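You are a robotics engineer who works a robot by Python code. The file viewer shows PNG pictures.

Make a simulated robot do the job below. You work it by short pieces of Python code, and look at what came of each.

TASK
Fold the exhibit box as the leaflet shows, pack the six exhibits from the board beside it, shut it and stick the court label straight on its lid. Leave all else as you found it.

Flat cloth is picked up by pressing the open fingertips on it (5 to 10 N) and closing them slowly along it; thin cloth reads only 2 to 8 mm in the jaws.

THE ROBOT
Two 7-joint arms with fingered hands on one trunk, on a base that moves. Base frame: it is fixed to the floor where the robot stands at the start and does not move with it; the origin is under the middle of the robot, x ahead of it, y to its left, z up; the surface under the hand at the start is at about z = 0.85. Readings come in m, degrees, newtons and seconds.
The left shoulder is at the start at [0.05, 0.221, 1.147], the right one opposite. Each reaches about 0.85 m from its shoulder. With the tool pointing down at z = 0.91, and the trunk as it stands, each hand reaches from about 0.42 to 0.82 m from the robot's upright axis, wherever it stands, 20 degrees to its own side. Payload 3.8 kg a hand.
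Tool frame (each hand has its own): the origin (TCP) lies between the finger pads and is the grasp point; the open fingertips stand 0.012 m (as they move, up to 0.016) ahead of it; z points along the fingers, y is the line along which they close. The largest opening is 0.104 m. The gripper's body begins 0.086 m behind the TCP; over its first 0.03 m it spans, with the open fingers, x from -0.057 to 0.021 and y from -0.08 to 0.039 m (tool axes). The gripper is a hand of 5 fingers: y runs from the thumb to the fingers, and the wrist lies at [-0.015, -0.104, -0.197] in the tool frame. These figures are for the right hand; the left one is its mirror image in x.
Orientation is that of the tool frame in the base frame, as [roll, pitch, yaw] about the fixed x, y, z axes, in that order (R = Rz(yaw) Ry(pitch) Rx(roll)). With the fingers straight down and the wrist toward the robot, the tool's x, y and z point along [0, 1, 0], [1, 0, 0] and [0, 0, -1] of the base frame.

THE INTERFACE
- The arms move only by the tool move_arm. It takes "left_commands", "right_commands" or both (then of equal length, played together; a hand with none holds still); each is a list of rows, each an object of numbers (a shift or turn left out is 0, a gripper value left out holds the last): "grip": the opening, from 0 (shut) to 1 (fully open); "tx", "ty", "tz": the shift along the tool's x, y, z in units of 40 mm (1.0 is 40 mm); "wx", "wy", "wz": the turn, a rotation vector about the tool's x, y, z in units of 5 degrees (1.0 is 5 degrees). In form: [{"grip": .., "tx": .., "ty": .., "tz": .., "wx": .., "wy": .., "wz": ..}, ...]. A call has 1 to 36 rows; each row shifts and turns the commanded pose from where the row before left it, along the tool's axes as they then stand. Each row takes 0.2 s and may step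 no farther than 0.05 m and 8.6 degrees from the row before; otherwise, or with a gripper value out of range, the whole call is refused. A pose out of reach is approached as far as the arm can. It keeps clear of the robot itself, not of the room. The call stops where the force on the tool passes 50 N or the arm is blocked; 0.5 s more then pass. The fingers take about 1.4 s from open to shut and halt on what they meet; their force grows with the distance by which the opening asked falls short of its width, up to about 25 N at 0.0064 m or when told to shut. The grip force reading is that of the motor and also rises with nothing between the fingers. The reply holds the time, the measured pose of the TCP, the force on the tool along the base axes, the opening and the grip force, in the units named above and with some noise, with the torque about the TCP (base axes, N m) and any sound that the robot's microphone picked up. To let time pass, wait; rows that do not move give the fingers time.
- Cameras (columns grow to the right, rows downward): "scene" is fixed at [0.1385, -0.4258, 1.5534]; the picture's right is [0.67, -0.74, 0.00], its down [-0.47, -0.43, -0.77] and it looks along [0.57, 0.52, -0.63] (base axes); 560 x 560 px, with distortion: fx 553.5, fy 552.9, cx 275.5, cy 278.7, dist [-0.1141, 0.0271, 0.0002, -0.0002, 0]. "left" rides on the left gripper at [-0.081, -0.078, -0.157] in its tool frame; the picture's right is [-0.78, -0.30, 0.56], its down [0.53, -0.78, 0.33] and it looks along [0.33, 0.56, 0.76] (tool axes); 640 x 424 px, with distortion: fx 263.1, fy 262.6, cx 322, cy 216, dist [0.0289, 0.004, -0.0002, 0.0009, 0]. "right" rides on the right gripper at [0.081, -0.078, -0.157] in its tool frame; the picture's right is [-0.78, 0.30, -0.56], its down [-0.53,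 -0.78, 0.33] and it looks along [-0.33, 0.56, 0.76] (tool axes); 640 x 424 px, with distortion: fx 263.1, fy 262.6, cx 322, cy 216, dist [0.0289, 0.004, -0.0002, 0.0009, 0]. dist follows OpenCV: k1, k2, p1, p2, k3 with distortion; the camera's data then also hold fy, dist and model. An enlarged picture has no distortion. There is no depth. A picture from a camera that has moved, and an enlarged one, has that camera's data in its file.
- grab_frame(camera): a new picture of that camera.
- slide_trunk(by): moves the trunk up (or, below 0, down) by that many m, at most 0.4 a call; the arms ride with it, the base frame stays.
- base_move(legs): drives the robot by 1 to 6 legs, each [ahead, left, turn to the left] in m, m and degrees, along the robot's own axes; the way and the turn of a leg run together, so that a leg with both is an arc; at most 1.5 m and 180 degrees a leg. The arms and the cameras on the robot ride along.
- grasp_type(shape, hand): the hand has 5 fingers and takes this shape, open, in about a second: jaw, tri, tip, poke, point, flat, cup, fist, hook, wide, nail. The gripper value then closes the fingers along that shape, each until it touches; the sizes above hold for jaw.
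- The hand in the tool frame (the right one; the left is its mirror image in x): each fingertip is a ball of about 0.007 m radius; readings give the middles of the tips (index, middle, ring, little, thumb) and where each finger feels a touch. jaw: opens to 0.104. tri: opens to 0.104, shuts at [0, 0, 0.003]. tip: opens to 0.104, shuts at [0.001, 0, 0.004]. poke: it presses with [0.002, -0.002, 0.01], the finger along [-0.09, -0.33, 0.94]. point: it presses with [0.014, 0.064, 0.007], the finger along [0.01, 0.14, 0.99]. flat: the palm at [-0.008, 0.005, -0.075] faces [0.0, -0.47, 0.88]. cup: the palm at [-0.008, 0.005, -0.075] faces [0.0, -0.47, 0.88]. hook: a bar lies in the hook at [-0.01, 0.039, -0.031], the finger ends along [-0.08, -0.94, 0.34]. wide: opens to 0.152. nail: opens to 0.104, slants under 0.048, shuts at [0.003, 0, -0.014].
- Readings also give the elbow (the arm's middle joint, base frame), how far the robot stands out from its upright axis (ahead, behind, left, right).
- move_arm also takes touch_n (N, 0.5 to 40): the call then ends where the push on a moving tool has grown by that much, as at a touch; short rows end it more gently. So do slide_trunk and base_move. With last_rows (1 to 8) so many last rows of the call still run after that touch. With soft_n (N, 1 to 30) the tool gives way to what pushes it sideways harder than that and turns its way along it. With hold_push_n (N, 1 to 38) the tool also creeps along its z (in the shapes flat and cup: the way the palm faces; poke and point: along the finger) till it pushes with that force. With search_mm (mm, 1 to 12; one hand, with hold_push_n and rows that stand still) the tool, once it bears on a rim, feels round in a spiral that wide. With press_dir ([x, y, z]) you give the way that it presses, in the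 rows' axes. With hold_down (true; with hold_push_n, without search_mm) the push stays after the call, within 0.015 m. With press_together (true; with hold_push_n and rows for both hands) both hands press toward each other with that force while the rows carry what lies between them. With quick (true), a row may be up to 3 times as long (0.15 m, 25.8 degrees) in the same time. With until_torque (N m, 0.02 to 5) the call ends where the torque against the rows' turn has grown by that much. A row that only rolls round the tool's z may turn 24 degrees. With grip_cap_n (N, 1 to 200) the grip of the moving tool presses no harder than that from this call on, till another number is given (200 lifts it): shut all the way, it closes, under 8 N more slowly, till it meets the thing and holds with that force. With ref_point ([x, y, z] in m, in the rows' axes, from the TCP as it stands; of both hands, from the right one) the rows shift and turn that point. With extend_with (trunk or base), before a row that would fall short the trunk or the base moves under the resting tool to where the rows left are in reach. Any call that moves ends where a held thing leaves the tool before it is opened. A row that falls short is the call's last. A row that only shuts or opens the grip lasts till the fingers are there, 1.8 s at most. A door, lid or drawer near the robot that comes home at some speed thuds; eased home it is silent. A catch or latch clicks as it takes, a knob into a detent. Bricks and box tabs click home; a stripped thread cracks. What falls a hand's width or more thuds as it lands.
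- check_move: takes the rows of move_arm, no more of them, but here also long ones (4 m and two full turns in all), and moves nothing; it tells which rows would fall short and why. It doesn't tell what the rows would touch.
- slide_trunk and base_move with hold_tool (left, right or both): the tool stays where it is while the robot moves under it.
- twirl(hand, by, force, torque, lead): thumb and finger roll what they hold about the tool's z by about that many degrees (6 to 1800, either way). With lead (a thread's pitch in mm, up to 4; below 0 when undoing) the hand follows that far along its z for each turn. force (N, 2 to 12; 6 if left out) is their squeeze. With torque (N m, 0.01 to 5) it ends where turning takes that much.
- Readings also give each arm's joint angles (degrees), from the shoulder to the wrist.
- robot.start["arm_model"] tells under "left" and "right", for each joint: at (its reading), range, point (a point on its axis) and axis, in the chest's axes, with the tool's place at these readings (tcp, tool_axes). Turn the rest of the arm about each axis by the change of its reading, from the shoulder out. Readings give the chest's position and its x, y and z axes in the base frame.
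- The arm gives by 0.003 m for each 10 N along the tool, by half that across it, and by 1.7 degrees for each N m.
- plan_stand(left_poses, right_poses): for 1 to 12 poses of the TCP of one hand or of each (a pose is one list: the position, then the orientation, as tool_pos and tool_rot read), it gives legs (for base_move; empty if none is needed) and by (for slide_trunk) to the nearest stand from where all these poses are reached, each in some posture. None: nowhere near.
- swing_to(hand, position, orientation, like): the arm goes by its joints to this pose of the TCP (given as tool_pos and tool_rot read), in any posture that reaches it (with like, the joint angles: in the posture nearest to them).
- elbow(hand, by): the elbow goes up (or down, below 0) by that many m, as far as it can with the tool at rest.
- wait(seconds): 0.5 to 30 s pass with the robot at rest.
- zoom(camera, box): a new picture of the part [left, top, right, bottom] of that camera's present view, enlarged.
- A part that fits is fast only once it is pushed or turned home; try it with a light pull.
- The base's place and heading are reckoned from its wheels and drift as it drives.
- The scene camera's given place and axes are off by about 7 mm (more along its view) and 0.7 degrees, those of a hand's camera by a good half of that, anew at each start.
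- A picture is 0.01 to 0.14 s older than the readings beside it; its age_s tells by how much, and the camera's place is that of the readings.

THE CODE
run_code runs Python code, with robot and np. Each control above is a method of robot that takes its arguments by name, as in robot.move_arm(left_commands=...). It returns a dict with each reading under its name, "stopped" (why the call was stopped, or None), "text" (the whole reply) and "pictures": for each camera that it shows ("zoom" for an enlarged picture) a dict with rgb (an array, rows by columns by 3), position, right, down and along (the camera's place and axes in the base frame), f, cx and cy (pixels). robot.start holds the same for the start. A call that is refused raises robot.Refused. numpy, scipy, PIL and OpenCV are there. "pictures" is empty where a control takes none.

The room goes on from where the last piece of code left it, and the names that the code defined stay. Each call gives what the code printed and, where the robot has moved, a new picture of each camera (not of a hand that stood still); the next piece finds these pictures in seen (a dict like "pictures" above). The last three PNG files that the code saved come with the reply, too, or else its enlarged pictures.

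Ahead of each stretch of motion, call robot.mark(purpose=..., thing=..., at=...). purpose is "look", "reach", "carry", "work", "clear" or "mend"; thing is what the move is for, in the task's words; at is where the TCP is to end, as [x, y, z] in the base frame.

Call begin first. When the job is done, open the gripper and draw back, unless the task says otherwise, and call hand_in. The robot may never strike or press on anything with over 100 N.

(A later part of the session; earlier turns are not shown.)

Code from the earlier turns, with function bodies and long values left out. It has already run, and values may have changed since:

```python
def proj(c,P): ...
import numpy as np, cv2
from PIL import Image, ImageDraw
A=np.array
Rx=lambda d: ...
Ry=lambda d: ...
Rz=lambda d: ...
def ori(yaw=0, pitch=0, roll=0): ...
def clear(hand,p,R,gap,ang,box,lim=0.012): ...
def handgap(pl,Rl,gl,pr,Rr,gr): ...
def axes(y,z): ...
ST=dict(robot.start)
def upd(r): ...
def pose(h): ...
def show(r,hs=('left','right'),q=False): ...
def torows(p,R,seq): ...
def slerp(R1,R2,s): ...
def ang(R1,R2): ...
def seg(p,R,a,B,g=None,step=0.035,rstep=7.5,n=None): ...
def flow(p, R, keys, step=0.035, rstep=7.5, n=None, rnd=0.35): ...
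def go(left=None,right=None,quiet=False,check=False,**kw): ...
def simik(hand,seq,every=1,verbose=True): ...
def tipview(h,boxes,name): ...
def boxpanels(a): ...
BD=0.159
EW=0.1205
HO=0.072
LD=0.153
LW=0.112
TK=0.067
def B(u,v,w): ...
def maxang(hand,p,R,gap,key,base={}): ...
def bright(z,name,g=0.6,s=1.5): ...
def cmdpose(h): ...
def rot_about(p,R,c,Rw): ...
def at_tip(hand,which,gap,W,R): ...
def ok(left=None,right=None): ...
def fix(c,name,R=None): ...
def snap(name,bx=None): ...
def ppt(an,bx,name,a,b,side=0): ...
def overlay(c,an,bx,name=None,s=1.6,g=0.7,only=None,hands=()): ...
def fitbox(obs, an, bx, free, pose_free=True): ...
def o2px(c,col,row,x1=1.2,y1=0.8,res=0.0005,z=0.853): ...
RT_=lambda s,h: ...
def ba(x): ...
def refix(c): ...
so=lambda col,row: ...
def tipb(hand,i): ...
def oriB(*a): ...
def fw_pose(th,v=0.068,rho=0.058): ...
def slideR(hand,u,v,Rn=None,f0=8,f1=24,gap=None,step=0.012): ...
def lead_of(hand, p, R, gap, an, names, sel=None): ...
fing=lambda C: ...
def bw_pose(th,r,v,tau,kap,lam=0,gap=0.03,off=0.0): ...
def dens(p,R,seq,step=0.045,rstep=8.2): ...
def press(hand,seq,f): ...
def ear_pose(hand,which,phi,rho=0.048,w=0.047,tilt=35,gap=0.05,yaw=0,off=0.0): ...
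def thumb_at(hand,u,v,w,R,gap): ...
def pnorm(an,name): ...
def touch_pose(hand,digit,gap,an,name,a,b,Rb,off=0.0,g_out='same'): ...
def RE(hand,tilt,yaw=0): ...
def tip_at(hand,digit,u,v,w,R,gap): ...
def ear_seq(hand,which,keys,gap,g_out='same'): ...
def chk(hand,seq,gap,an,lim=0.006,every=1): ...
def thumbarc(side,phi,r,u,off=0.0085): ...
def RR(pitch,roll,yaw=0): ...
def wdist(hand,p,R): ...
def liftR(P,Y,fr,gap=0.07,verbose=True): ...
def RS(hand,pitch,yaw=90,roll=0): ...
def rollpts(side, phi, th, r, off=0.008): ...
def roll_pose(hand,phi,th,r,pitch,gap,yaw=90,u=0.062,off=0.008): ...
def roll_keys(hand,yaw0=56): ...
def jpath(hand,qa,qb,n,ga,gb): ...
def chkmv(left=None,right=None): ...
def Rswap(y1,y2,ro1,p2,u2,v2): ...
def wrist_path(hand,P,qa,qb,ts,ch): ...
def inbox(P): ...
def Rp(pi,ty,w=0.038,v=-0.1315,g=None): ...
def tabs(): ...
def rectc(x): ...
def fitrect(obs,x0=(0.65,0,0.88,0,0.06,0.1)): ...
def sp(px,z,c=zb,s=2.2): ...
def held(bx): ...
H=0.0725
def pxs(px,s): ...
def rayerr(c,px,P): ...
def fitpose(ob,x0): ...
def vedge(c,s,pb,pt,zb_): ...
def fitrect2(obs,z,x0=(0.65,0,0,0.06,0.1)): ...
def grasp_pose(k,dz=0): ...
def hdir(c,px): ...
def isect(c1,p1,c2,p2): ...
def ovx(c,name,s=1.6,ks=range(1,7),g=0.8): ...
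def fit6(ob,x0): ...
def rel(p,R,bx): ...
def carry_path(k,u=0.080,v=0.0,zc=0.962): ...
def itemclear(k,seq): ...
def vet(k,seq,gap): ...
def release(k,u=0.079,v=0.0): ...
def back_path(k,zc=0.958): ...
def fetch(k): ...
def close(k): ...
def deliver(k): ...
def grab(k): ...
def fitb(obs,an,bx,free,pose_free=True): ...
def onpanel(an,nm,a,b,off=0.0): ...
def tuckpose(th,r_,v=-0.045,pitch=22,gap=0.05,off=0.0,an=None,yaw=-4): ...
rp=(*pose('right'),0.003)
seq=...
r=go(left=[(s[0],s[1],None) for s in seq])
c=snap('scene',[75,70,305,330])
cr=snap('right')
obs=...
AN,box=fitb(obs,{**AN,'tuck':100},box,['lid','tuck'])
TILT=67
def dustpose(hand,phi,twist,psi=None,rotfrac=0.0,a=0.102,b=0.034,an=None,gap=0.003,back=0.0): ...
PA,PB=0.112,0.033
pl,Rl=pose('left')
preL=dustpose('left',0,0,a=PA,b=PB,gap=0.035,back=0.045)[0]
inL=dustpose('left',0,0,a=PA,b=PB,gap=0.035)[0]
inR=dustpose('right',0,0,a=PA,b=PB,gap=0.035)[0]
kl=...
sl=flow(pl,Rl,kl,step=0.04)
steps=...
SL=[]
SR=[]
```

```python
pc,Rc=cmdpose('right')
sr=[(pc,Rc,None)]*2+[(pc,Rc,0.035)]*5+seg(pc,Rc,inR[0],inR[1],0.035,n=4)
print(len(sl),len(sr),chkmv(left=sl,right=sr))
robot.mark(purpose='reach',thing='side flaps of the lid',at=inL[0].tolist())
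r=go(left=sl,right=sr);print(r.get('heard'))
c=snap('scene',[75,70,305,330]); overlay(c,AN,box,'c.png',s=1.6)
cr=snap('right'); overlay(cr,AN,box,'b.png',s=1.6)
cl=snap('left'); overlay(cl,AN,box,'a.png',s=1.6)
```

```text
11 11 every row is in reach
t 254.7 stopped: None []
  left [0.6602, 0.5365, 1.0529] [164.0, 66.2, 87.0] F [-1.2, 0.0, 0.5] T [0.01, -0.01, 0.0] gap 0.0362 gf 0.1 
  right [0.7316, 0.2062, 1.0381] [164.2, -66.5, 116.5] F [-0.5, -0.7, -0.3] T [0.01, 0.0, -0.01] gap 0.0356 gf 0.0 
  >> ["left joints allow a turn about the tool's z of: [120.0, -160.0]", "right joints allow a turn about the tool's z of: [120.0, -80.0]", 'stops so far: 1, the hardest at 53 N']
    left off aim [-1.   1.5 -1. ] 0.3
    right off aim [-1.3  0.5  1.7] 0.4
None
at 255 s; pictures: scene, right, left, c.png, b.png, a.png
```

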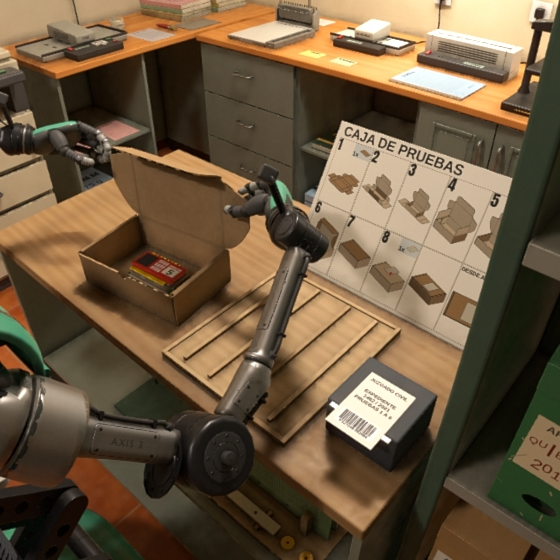

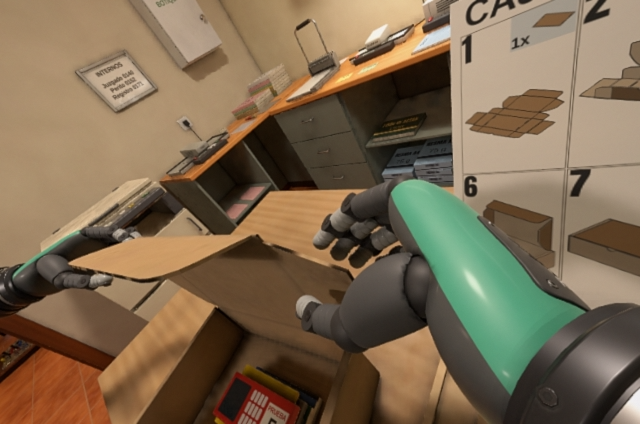

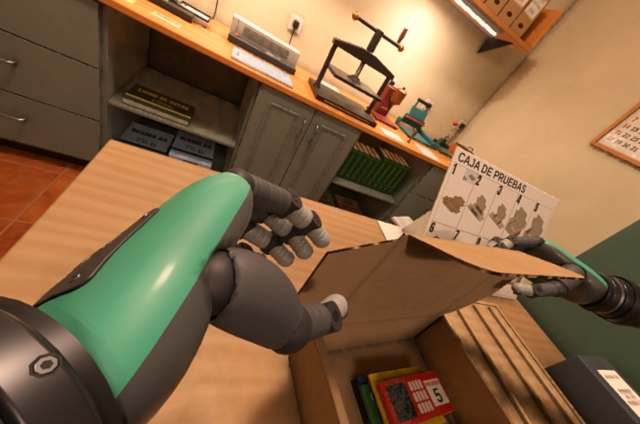

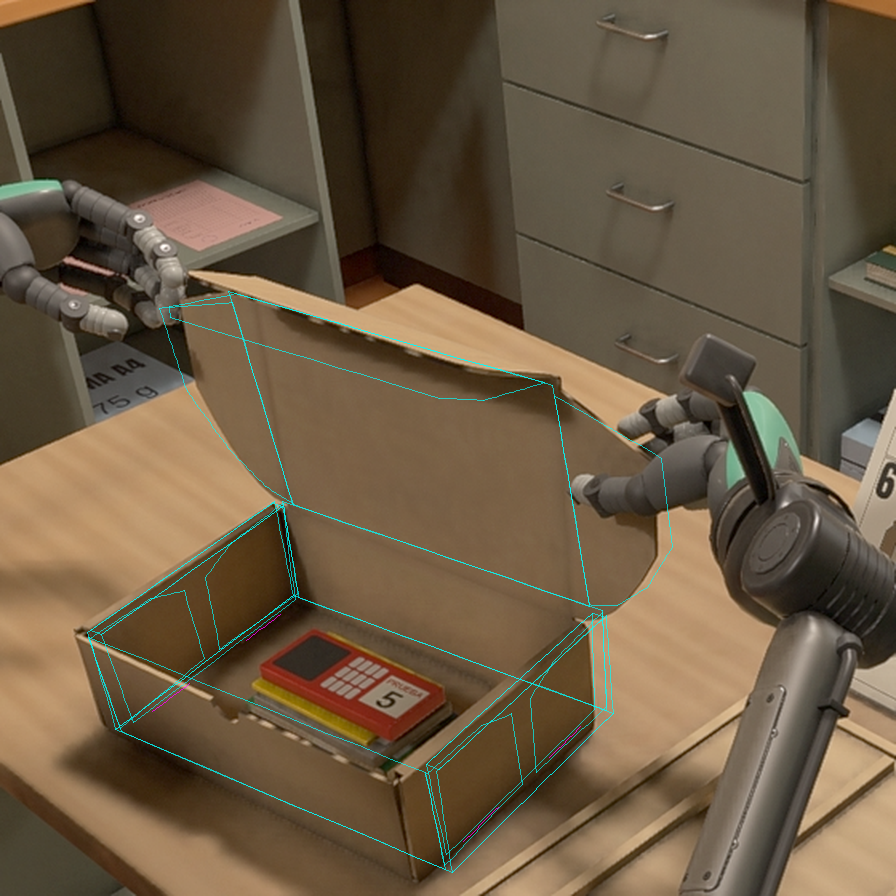

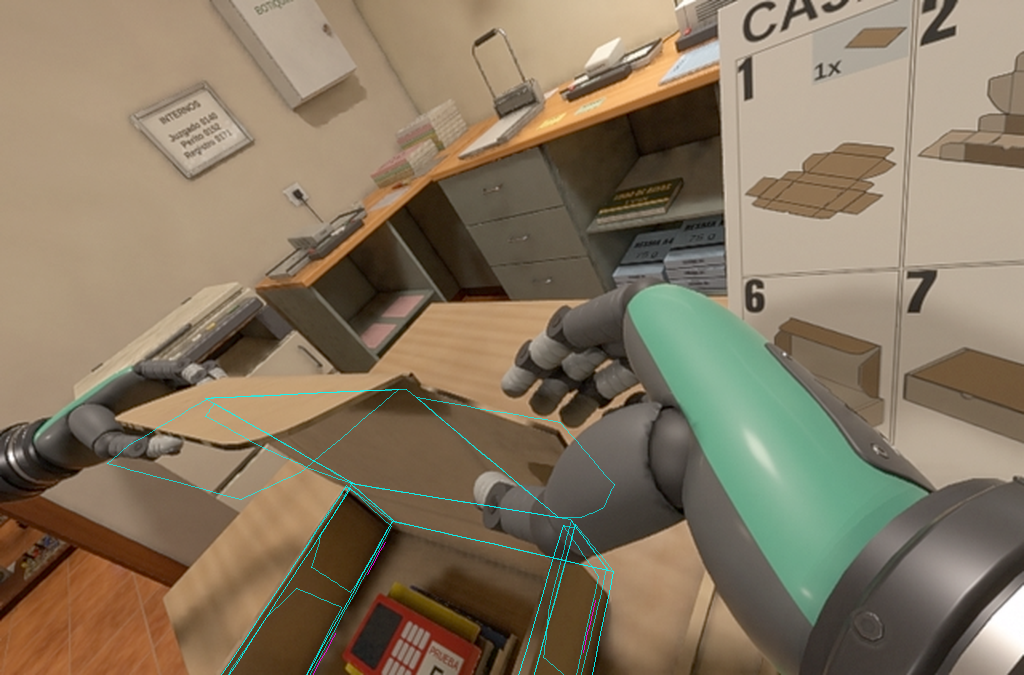

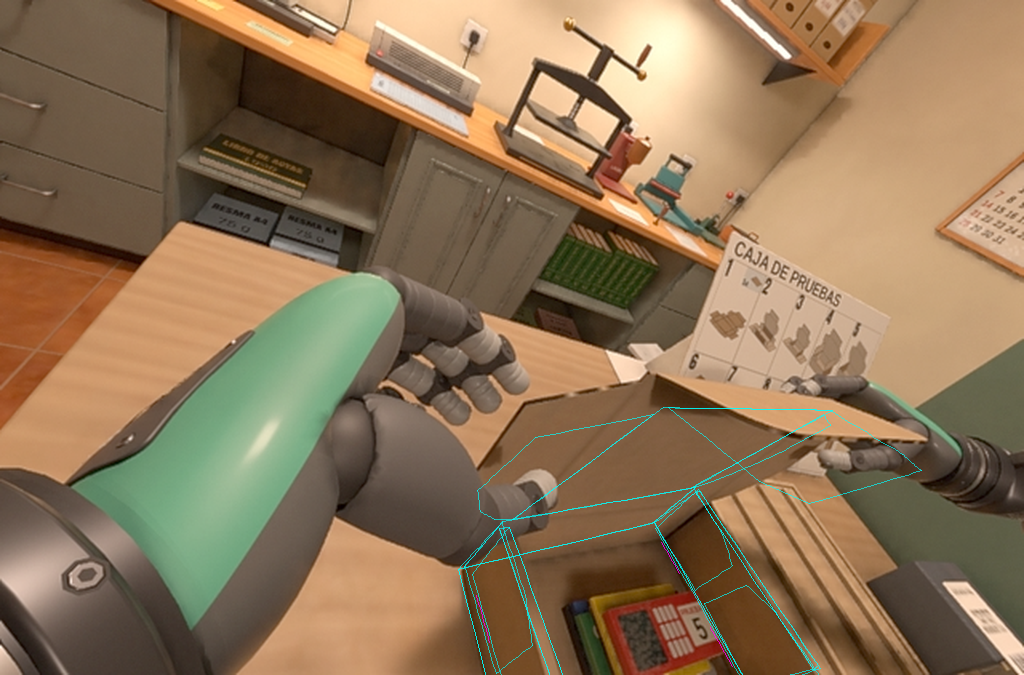

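```python
import inspect
c=robot.zoom(camera='scene',box=[75,70,305,330])['pictures']['zoom']
cr=robot.grab_frame(camera='right')['pictures']['right']
cl=robot.grab_frame(camera='left')['pictures']['left']
print(c['rgb'].shape)
bright(c,'a.png',0.7,1.6);bright(cr,'b.png',0.7,1.6);bright(cl,'c.png',0.7,1.6)
```

```text
(560, 560, 3)
at 255 s; pictures: a.png, b.png, c.png
```

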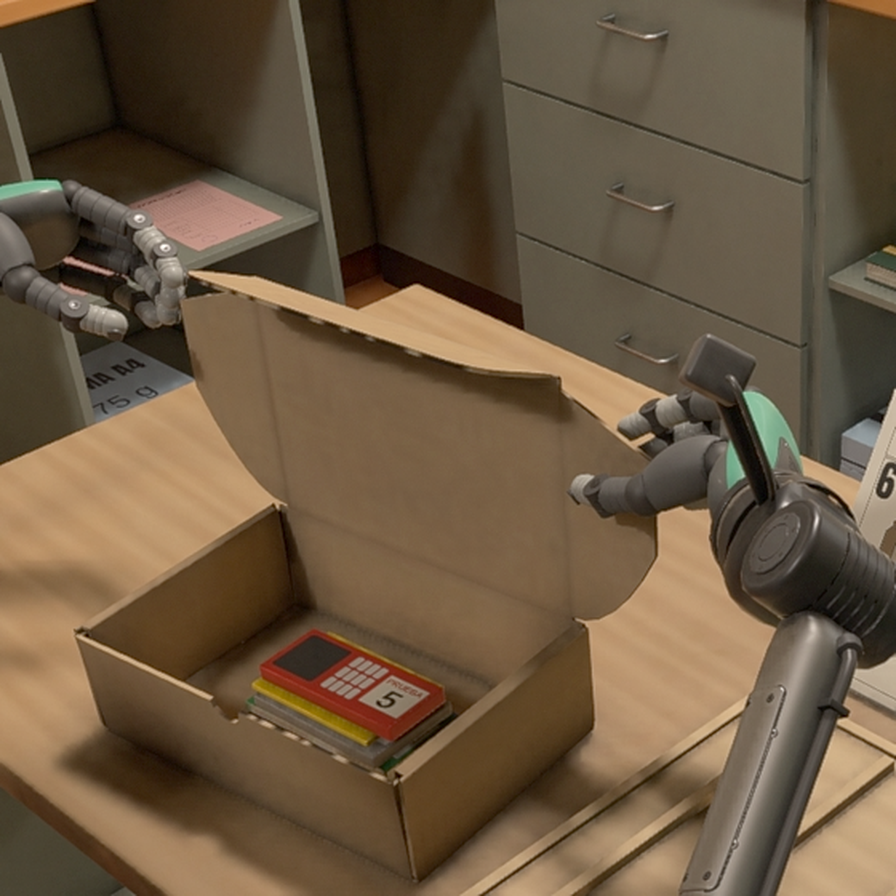

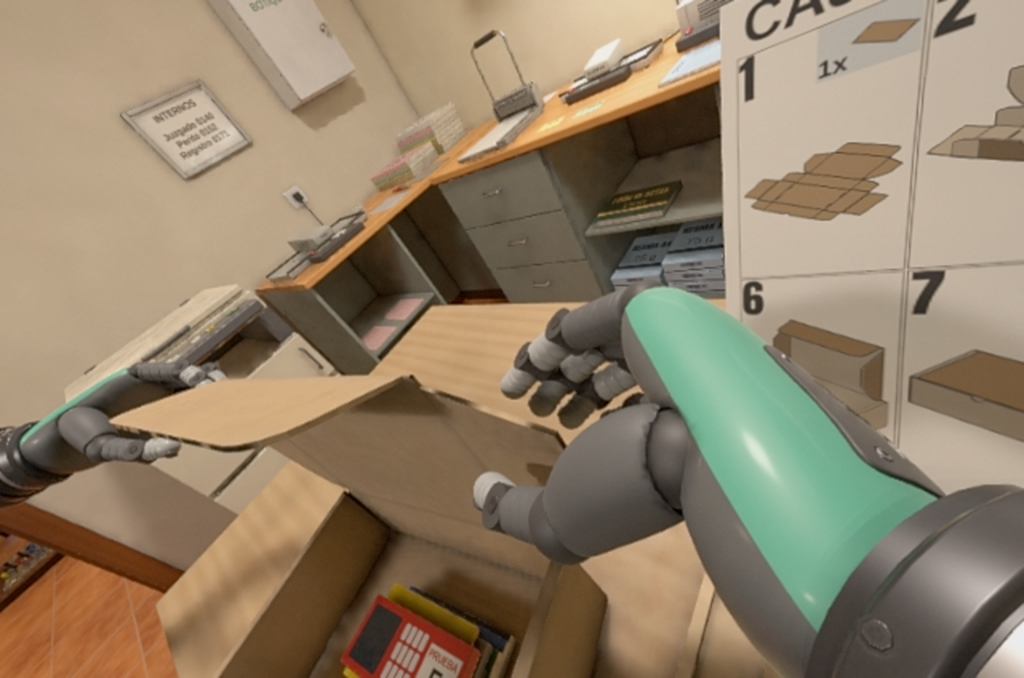

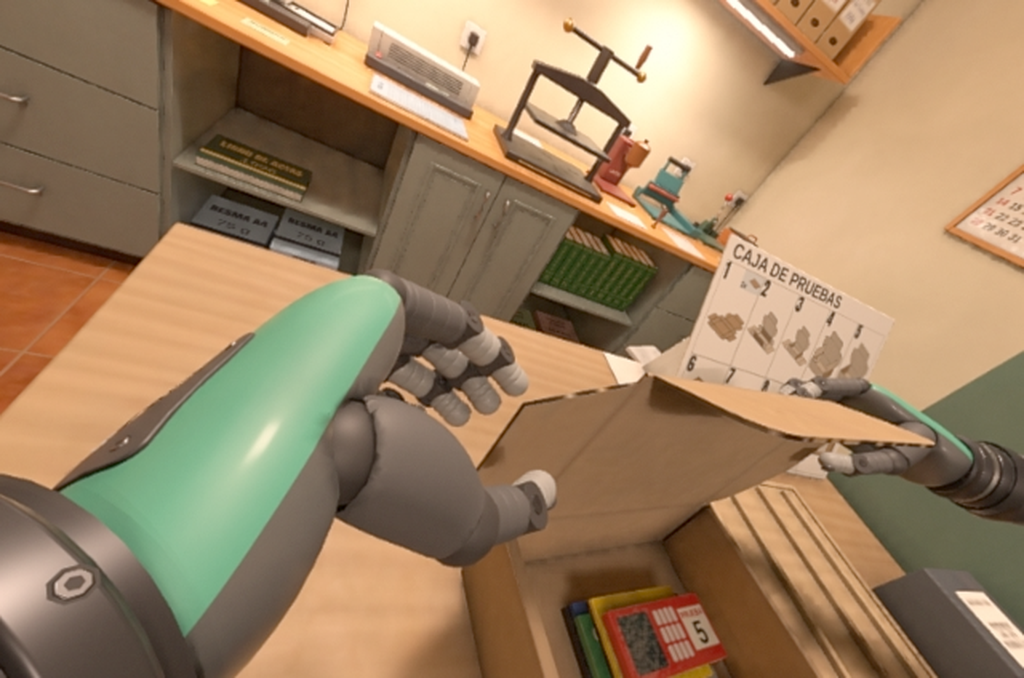

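```python
P=lambda x,y:pxs((x,y),1.6)
obs=[(c,P(412,881),'sideR',0,0,-1),(c,P(594,718),'sideR',BD,0,-1),(c,P(74,632),'sideL',0,HO,-1),(c,P(105,725),'sideL',0,0,-1),(c,P(398,781),'sideR',0,HO,-1),(c,P(586,628),'sideR',BD,HO,-1),
(c,P(559,378),'lid',-LW,LD,0),(cr,P(411,376),'lid',-LW,LD,0),(cl,P(652,374),'lid',LW,LD,0),(cl,P(524,403),'dustL',0.126,0.064,0),(c,P(657,548),'dustR',0.067,0.064,0),(c,P(182,300),'dustL',0.126,0.064,0),(cr,P(558,433),'dustR',0.126,0.064,0)]
an2,box2=fitb(obs,{**AN,'lid':2,'tuck':57},box,['lid','dustL','dustR'])
overlay(c,an2,box2,'a.png');overlay(cr,an2,box2,'b.png');overlay(cl,an2,box2,'c.png')
```

```text
pose [0.5328 0.3192 9.4027] {'lid': -2.5, 'dustL': -0.3, 'dustR': 2.9} res [2.8 3.8 6.5 6.5 1.9 0.6 4.5 0.7 4.2 6.7 2.  8.3 2.5]
at 255 s; pictures: a.png, b.png, c.png
```

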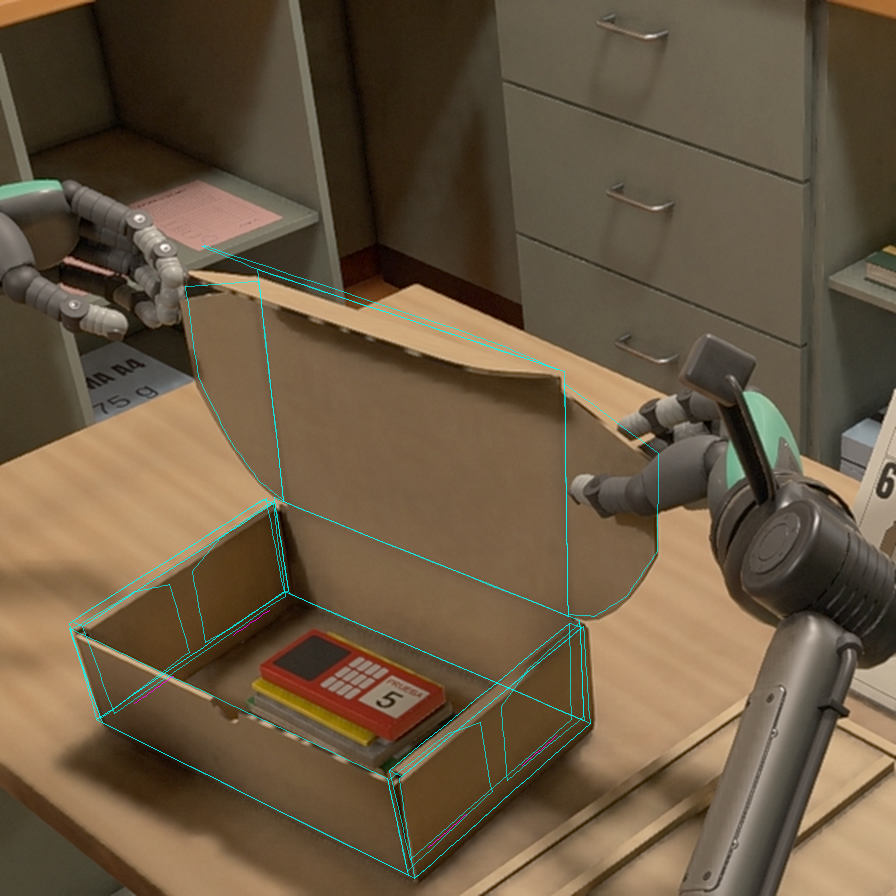

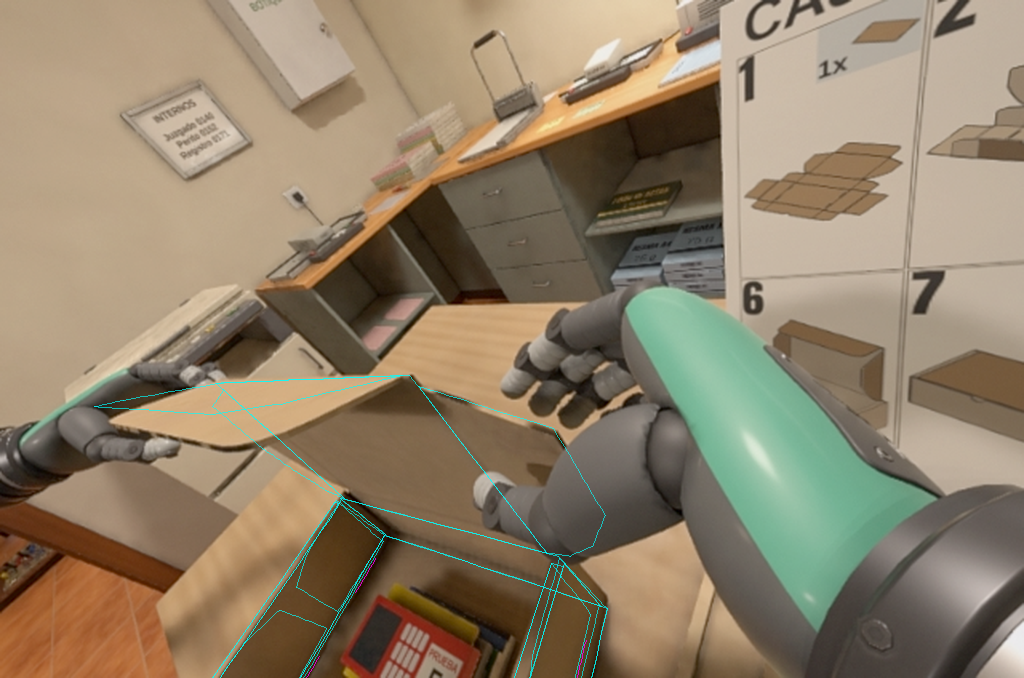

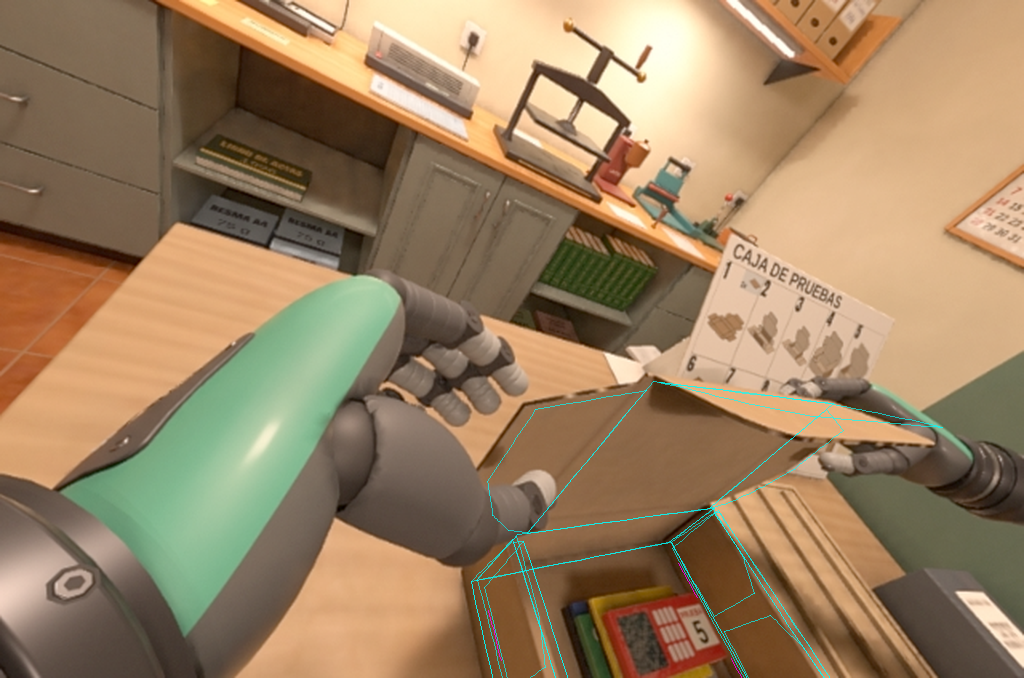

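```python
obs_s=[o for o in obs if o[0] is c]
a3,b3=fitb(obs_s,{**AN,'lid':2,'tuck':57},box,['lid'])
overlay(c,a3,b3,'a.png')
obs_h=[o for o in obs if o[0] is not c]+[(cr,P(607,599),'sideR',BD,0,-1),(cl,P(461,570),'sideL',BD,0,-1),(cr,P(345,490),'sideL',BD,HO,0),(cl,P(712,503),'sideR',BD,HO,0)]
a4,b4=fitb(obs_h,{**AN,'lid':2,'tuck':57},box,['lid'])
overlay(cr,a4,b4,'b.png');overlay(cl,a4,b4,'c.png')
print(pose('left'),pose('right'))
```

```text
pose [0.5324 0.317  9.4925] {'lid': 0.2} res [3.8 4.5 5.2 5.3 2.9 1.  0.4 3.2 5.2]
pose [0.5407 0.3255 8.2729] {'lid': 0.4} res [2.6 2.  3.2 4.5 1.3 2.8 2.2 1.7]
(array([0.6602, 0.5365, 1.0529]), array([[ 0.0211,  0.9731,  0.2292],
       [ 0.403 ,  0.2015, -0.8927],
       [-0.915 ,  0.1112, -0.3879]])) (array([0.7316, 0.2062, 1.0381]), array([[-0.1779,  0.9725, -0.1501],
       [ 0.3569,  0.2059,  0.9112],
       [ 0.9171,  0.1086, -0.3837]]))
at 255 s; pictures: a.png, b.png, c.png
```

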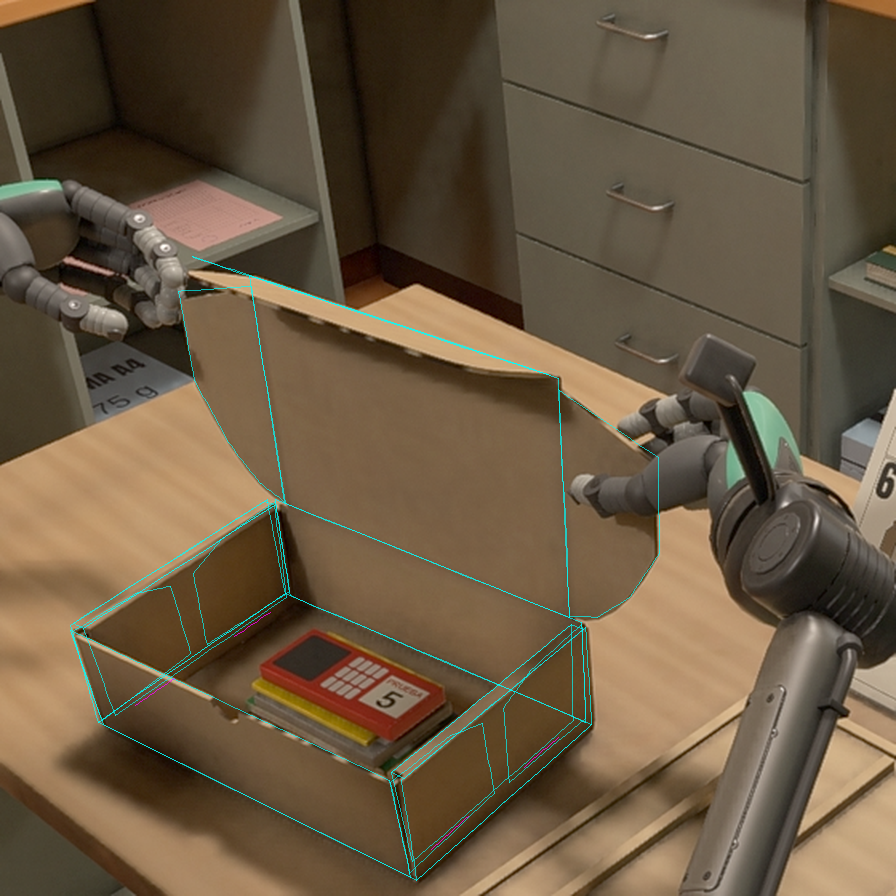

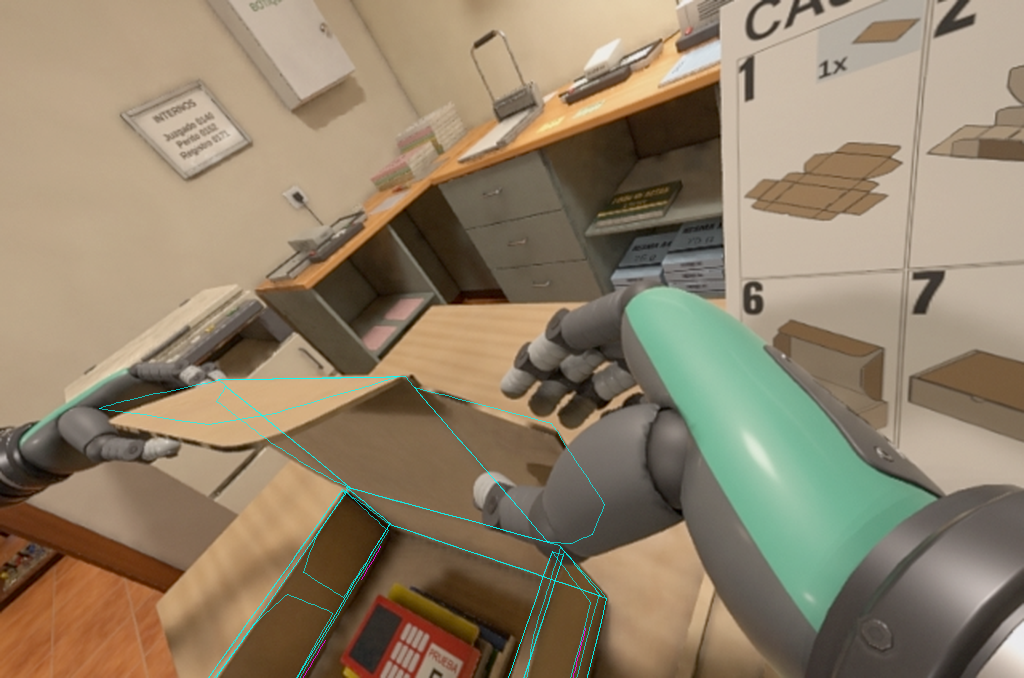

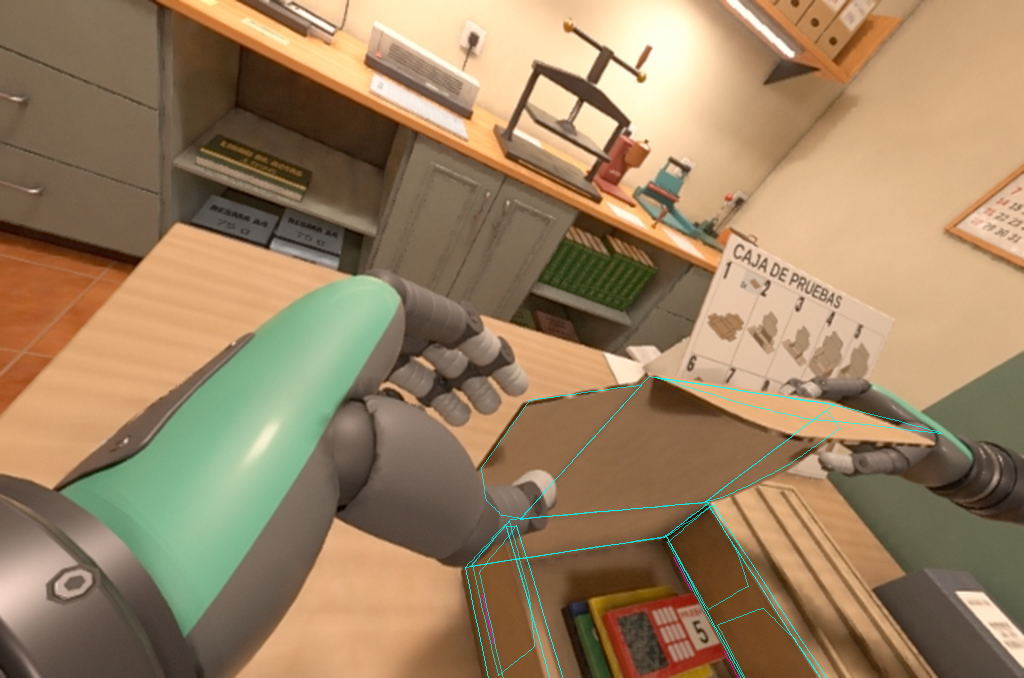

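```python
from PIL import ImageDraw
def tipsov(cam,name,s=1.6,g=0.7):
    im=Image.fromarray((255*(cam['rgb']/255.)**g).astype(np.uint8));im=im.resize((int(im.width*s),int(im.height*s)),Image.LANCZOS);d=ImageDraw.Draw(im)
    for h in('left','right'):
        for i in range(5):
            q=(A(proj(cam,tipb(h,i))).ravel()+0.5)*s
            d.ellipse([q[0]-3,q[1]-3,q[0]+3,q[1]+3],outline=(255,0,0) if i<4 else (0,0,255))
    im.save(name)
z1=robot.zoom(camera='scene',box=[60,100,160,200])['pictures']['zoom']
z2=robot.zoom(camera='scene',box=[190,160,290,260])['pictures']['zoom']
tipsov(z1,'a.png',1.3);tipsov(z2,'b.png',1.3);tipsov(cl,'c.png')
print([np.round(tipb('left',i),4) for i in range(5)])
print([np.round(tipb('right',i),4) for i in range(5)])
```

```text
[array([0.1707, 0.1845, 0.2088]), array([0.171 , 0.191 , 0.1939]), array([0.1739, 0.1999, 0.1796]), array([0.177 , 0.2182, 0.1717]), array([0.1205, 0.1876, 0.1985])]
[array([ 0.1719, -0.1416,  0.1946]), array([ 0.1731, -0.148 ,  0.1794]), array([ 0.1751, -0.1574,  0.1662]), array([ 0.1782, -0.1749,  0.1567]), array([ 0.1213, -0.1434,  0.1844])]
at 255 s; pictures: a.png, b.png, c.png
```

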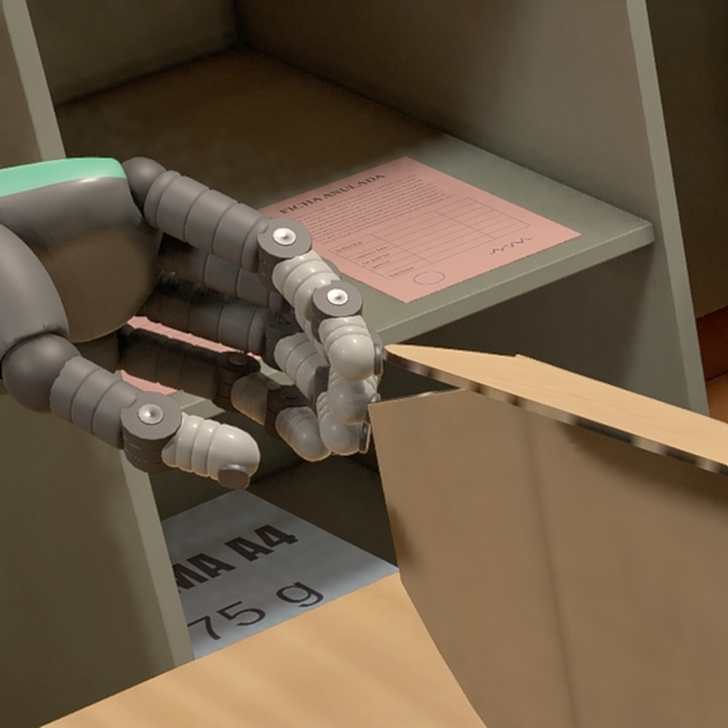

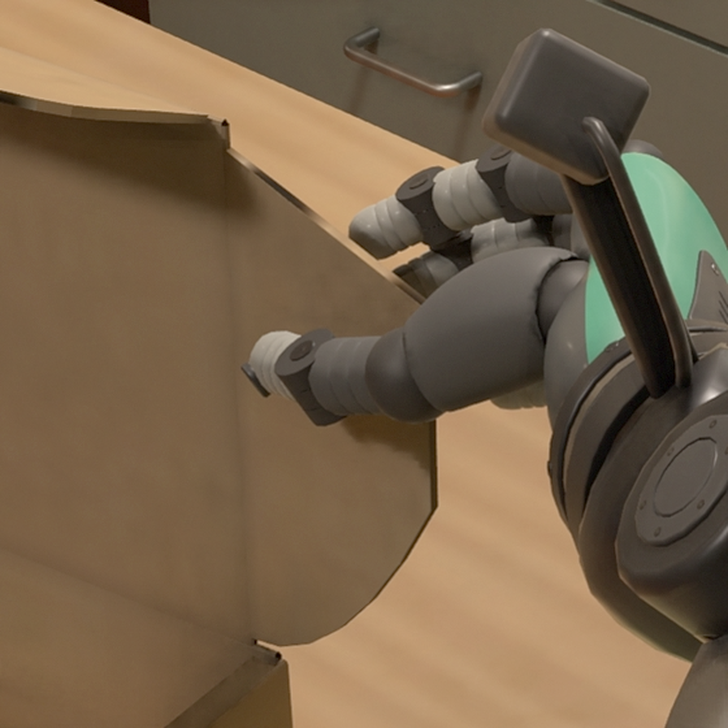

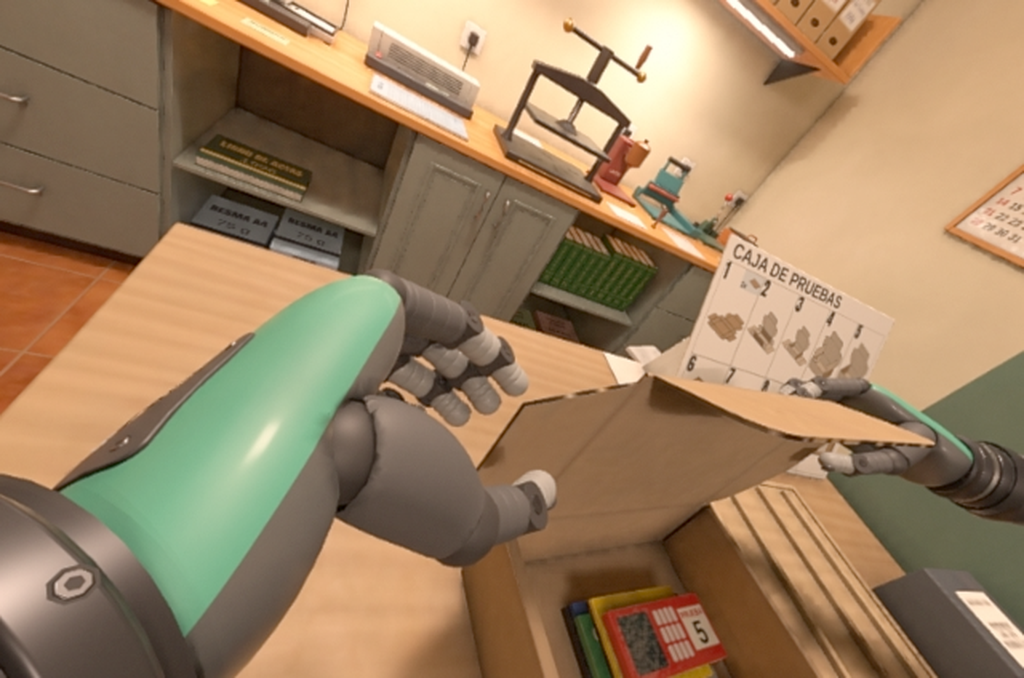

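```python
def tipw(h,i): return B(*tipb(h,i))
def tipsov(cam,name,s=1.6,g=0.7):
    im=Image.fromarray((255*(cam['rgb']/255.)**g).astype(np.uint8));im=im.resize((int(im.width*s),int(im.height*s)),Image.LANCZOS);d=ImageDraw.Draw(im)
    for h in('left','right'):
        for i in range(5):
            q=(A(proj(cam,tipw(h,i))).ravel()+0.5)*s
            d.ellipse([q[0]-3,q[1]-3,q[0]+3,q[1]+3],outline=(255,0,0) if i<4 else (0,0,255))
    im.save(name)
tipsov(z1,'a.png',1.3);tipsov(z2,'b.png',1.3);tipsov(cl,'c.png')
print(ST.keys() if hasattr(ST,'keys') else ST)
```

```text
dict_keys(['stopped', 'text', 'time_s', 'left_tool_pos', 'left_tool_rot', 'left_force', 'left_ft_torque', 'left_finger_gap', 'left_gripper_force', 'left_shape', 'left_fingertips', 'left_joint angles', 'left_elbow', 'right_tool_pos', 'right_tool_rot', 'right_force', 'right_ft_torque', 'right_finger_gap', 'right_gripper_force', 'right_shape', 'right_fingertips', 'right_joint angles', 'right_elbow', 'trunk travel left (down, up)', 'robot x, y, heading', 'stands out', 'chest position', 'chest axes', 'pictures', 'arm_model', "right joints allow a turn about the tool's z of", 'right_touch', 'stopped in row 8 (right hand)', 'right_still pressing with', 'stopped in row 3 (right hand)', 'stopped in row 5 (right hand)', "left joints allow a turn about the tool's z of", 'left_touch', 'left_mean force', 'right_mean force', 'stopped in row 9 (left hand)', 'left_still pressing with', 'heard', 'stops so far', 'stopped in row 11 (left hand)'])
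at 255 s; pictures: a.png, b.png, c.png
```

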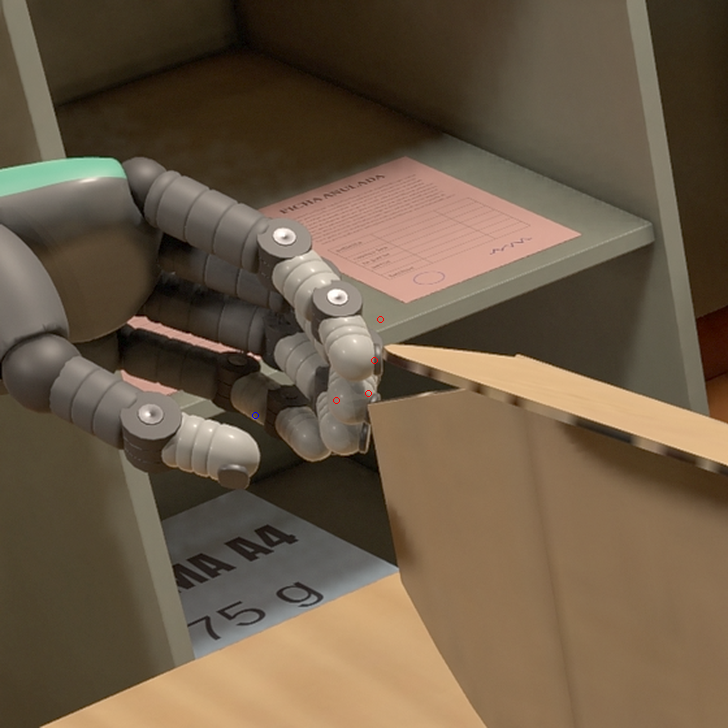

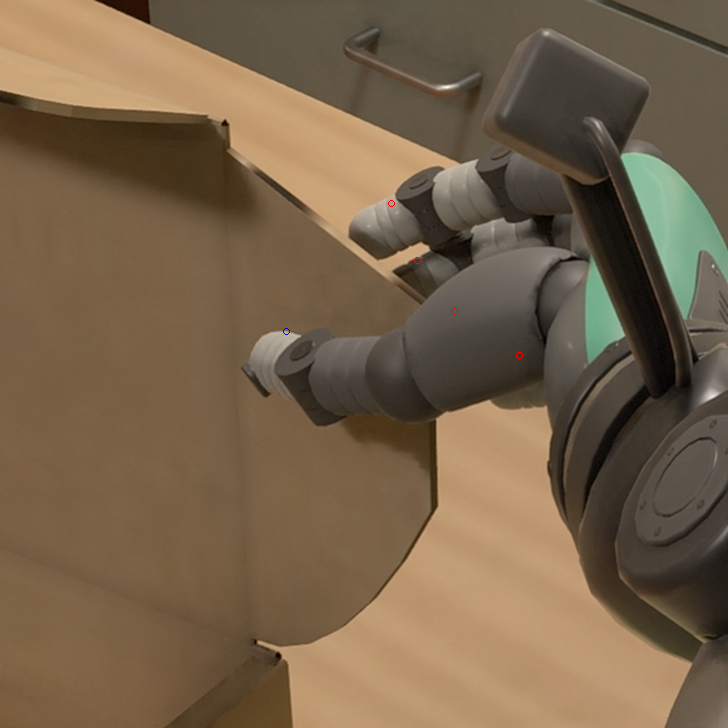

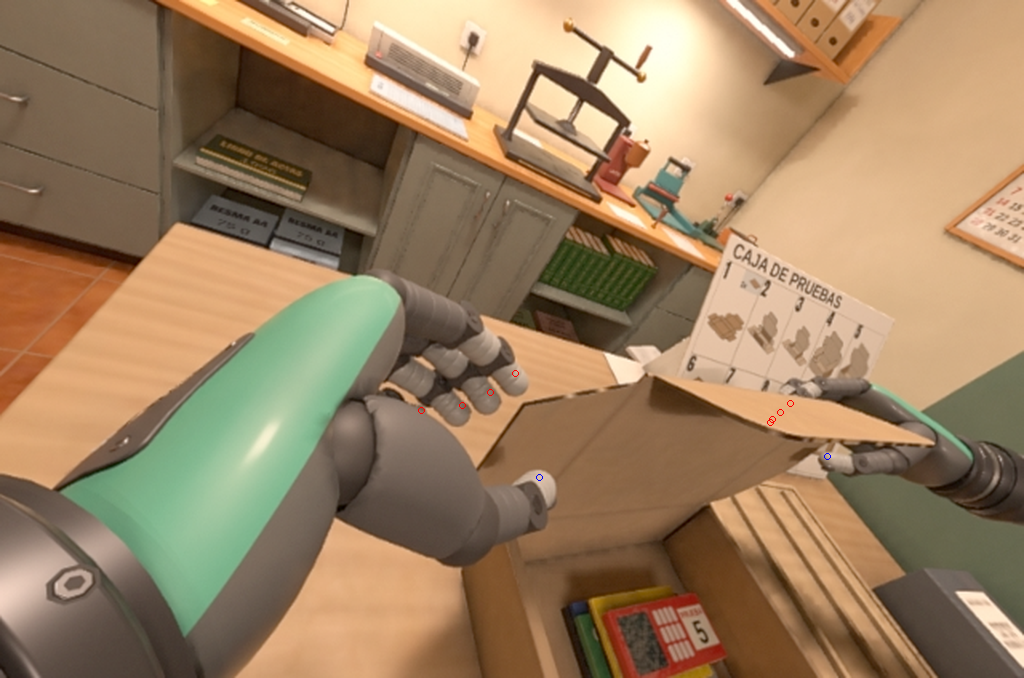

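```python
c2=snap('scene',[75,70,305,330])
for k in ('position','right','down','along','f','cx','cy'): print(k,c2[k],c[k])
cr2=snap('right');cl2=snap('left')
for k in ('position','along'): print(k,cr2[k],cr[k],cl2[k],cl[k])
print(ST['robot x, y, heading'])
```

```text
position [ 0.1527 -0.4154  1.5454] [ 0.1385 -0.4258  1.5534]
right [ 0.6708 -0.7416 -0.0107] [ 0.6748 -0.738   0.    ]
down [-0.4718 -0.4156 -0.7777] [-0.4665 -0.4266 -0.7749]
along [ 0.5722  0.5266 -0.6286] [ 0.5718  0.5229 -0.6321]
f 1157.1 1157.1
cx 464.8 464.8
cy 450.8 450.8
position [0.6698 0.0767 1.1693] [0.6649 0.075  1.1645] [0.5536 0.626  1.18  ] [0.5461 0.6274 1.1794]
along [ 0.4806  0.6892 -0.5422] [ 0.485   0.6885 -0.5392] [ 0.7211 -0.4386 -0.5362] [ 0.722  -0.433  -0.5396]
[0.1198, 0.2413, 0.2]
at 255 s; pictures: 516_zoom.png, 517_zoom.png, 518_zoom.png
```

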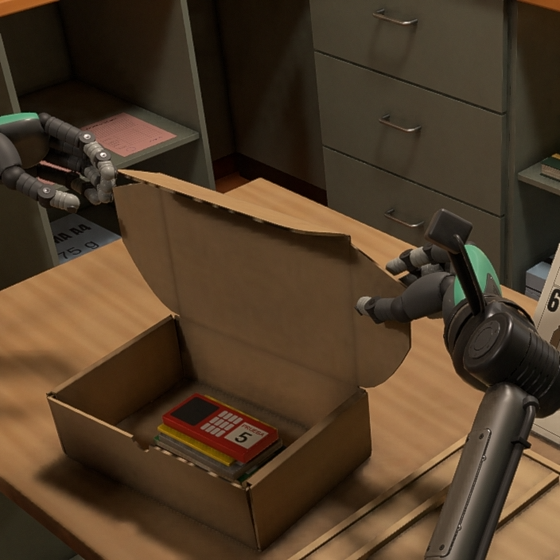

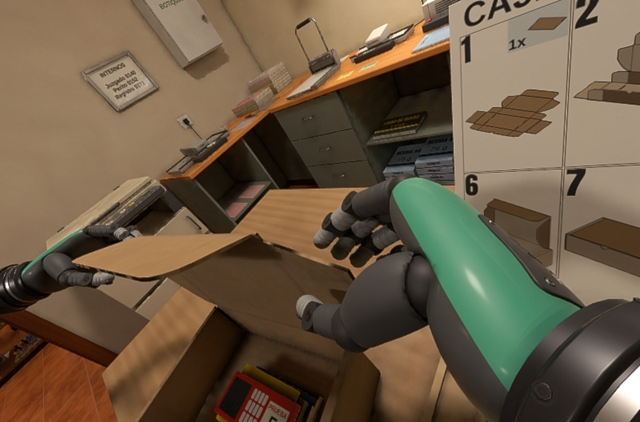

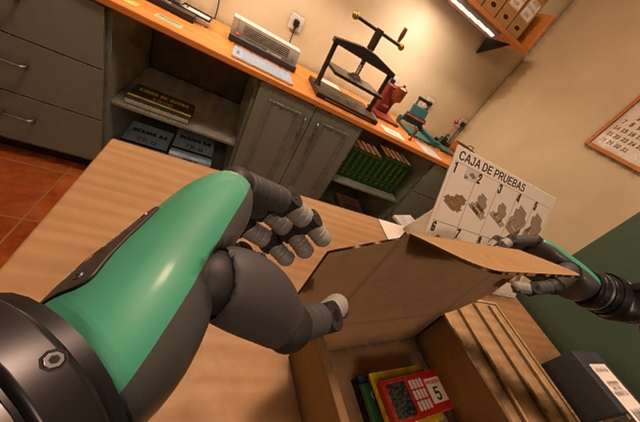

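```python
c,cr,cl=c2,cr2,cl2
obs=[(c,P(412,881),'sideR',0,0,-1),(c,P(594,718),'sideR',BD,0,-1),(c,P(74,632),'sideL',0,HO,-1),(c,P(105,725),'sideL',0,0,-1),(c,P(398,781),'sideR',0,HO,-1),(c,P(586,628),'sideR',BD,HO,-1),
(c,P(559,378),'lid',-LW,LD,0),(cr,P(411,376),'lid',-LW,LD,0),(cl,P(652,374),'lid',LW,LD,0),(cl,P(524,403),'dustL',0.126,0.064,0),(c,P(657,548),'dustR',0.067,0.064,0),(c,P(182,300),'dustL',0.126,0.064,0),(cr,P(558,433),'dustR',0.126,0.064,0),
(cr,P(607,599),'sideR',BD,0,-1),(cl,P(461,570),'sideL',BD,0,-1),(c,P(188,273),'tuck',0.09,TK,0),(cl,P(935,444),'tuck',-0.09,TK,0),(cr,P(104,416),'tuck',0.09,TK,0)]
an2,box2=fitb(obs,{**AN,'lid':2,'tuck':57},box,['lid','dustL','dustR','tuck'])
overlay(c,an2,box2,'a.png');overlay(cr,an2,box2,'b.png');overlay(cl,an2,box2,'c.png')
```

```text
pose [0.546  0.3286 8.2988] {'lid': 1.4, 'dustL': -0.2, 'dustR': -0.8, 'tuck': 60.4} res [4.2 6.9 3.4 2.9 2.4 2.9 2.8 3.5 5.  1.6 4.2 3.  2.2 2.  3.9 1.5 3.  4. ]
at 255 s; pictures: a.png, b.png, c.png
```

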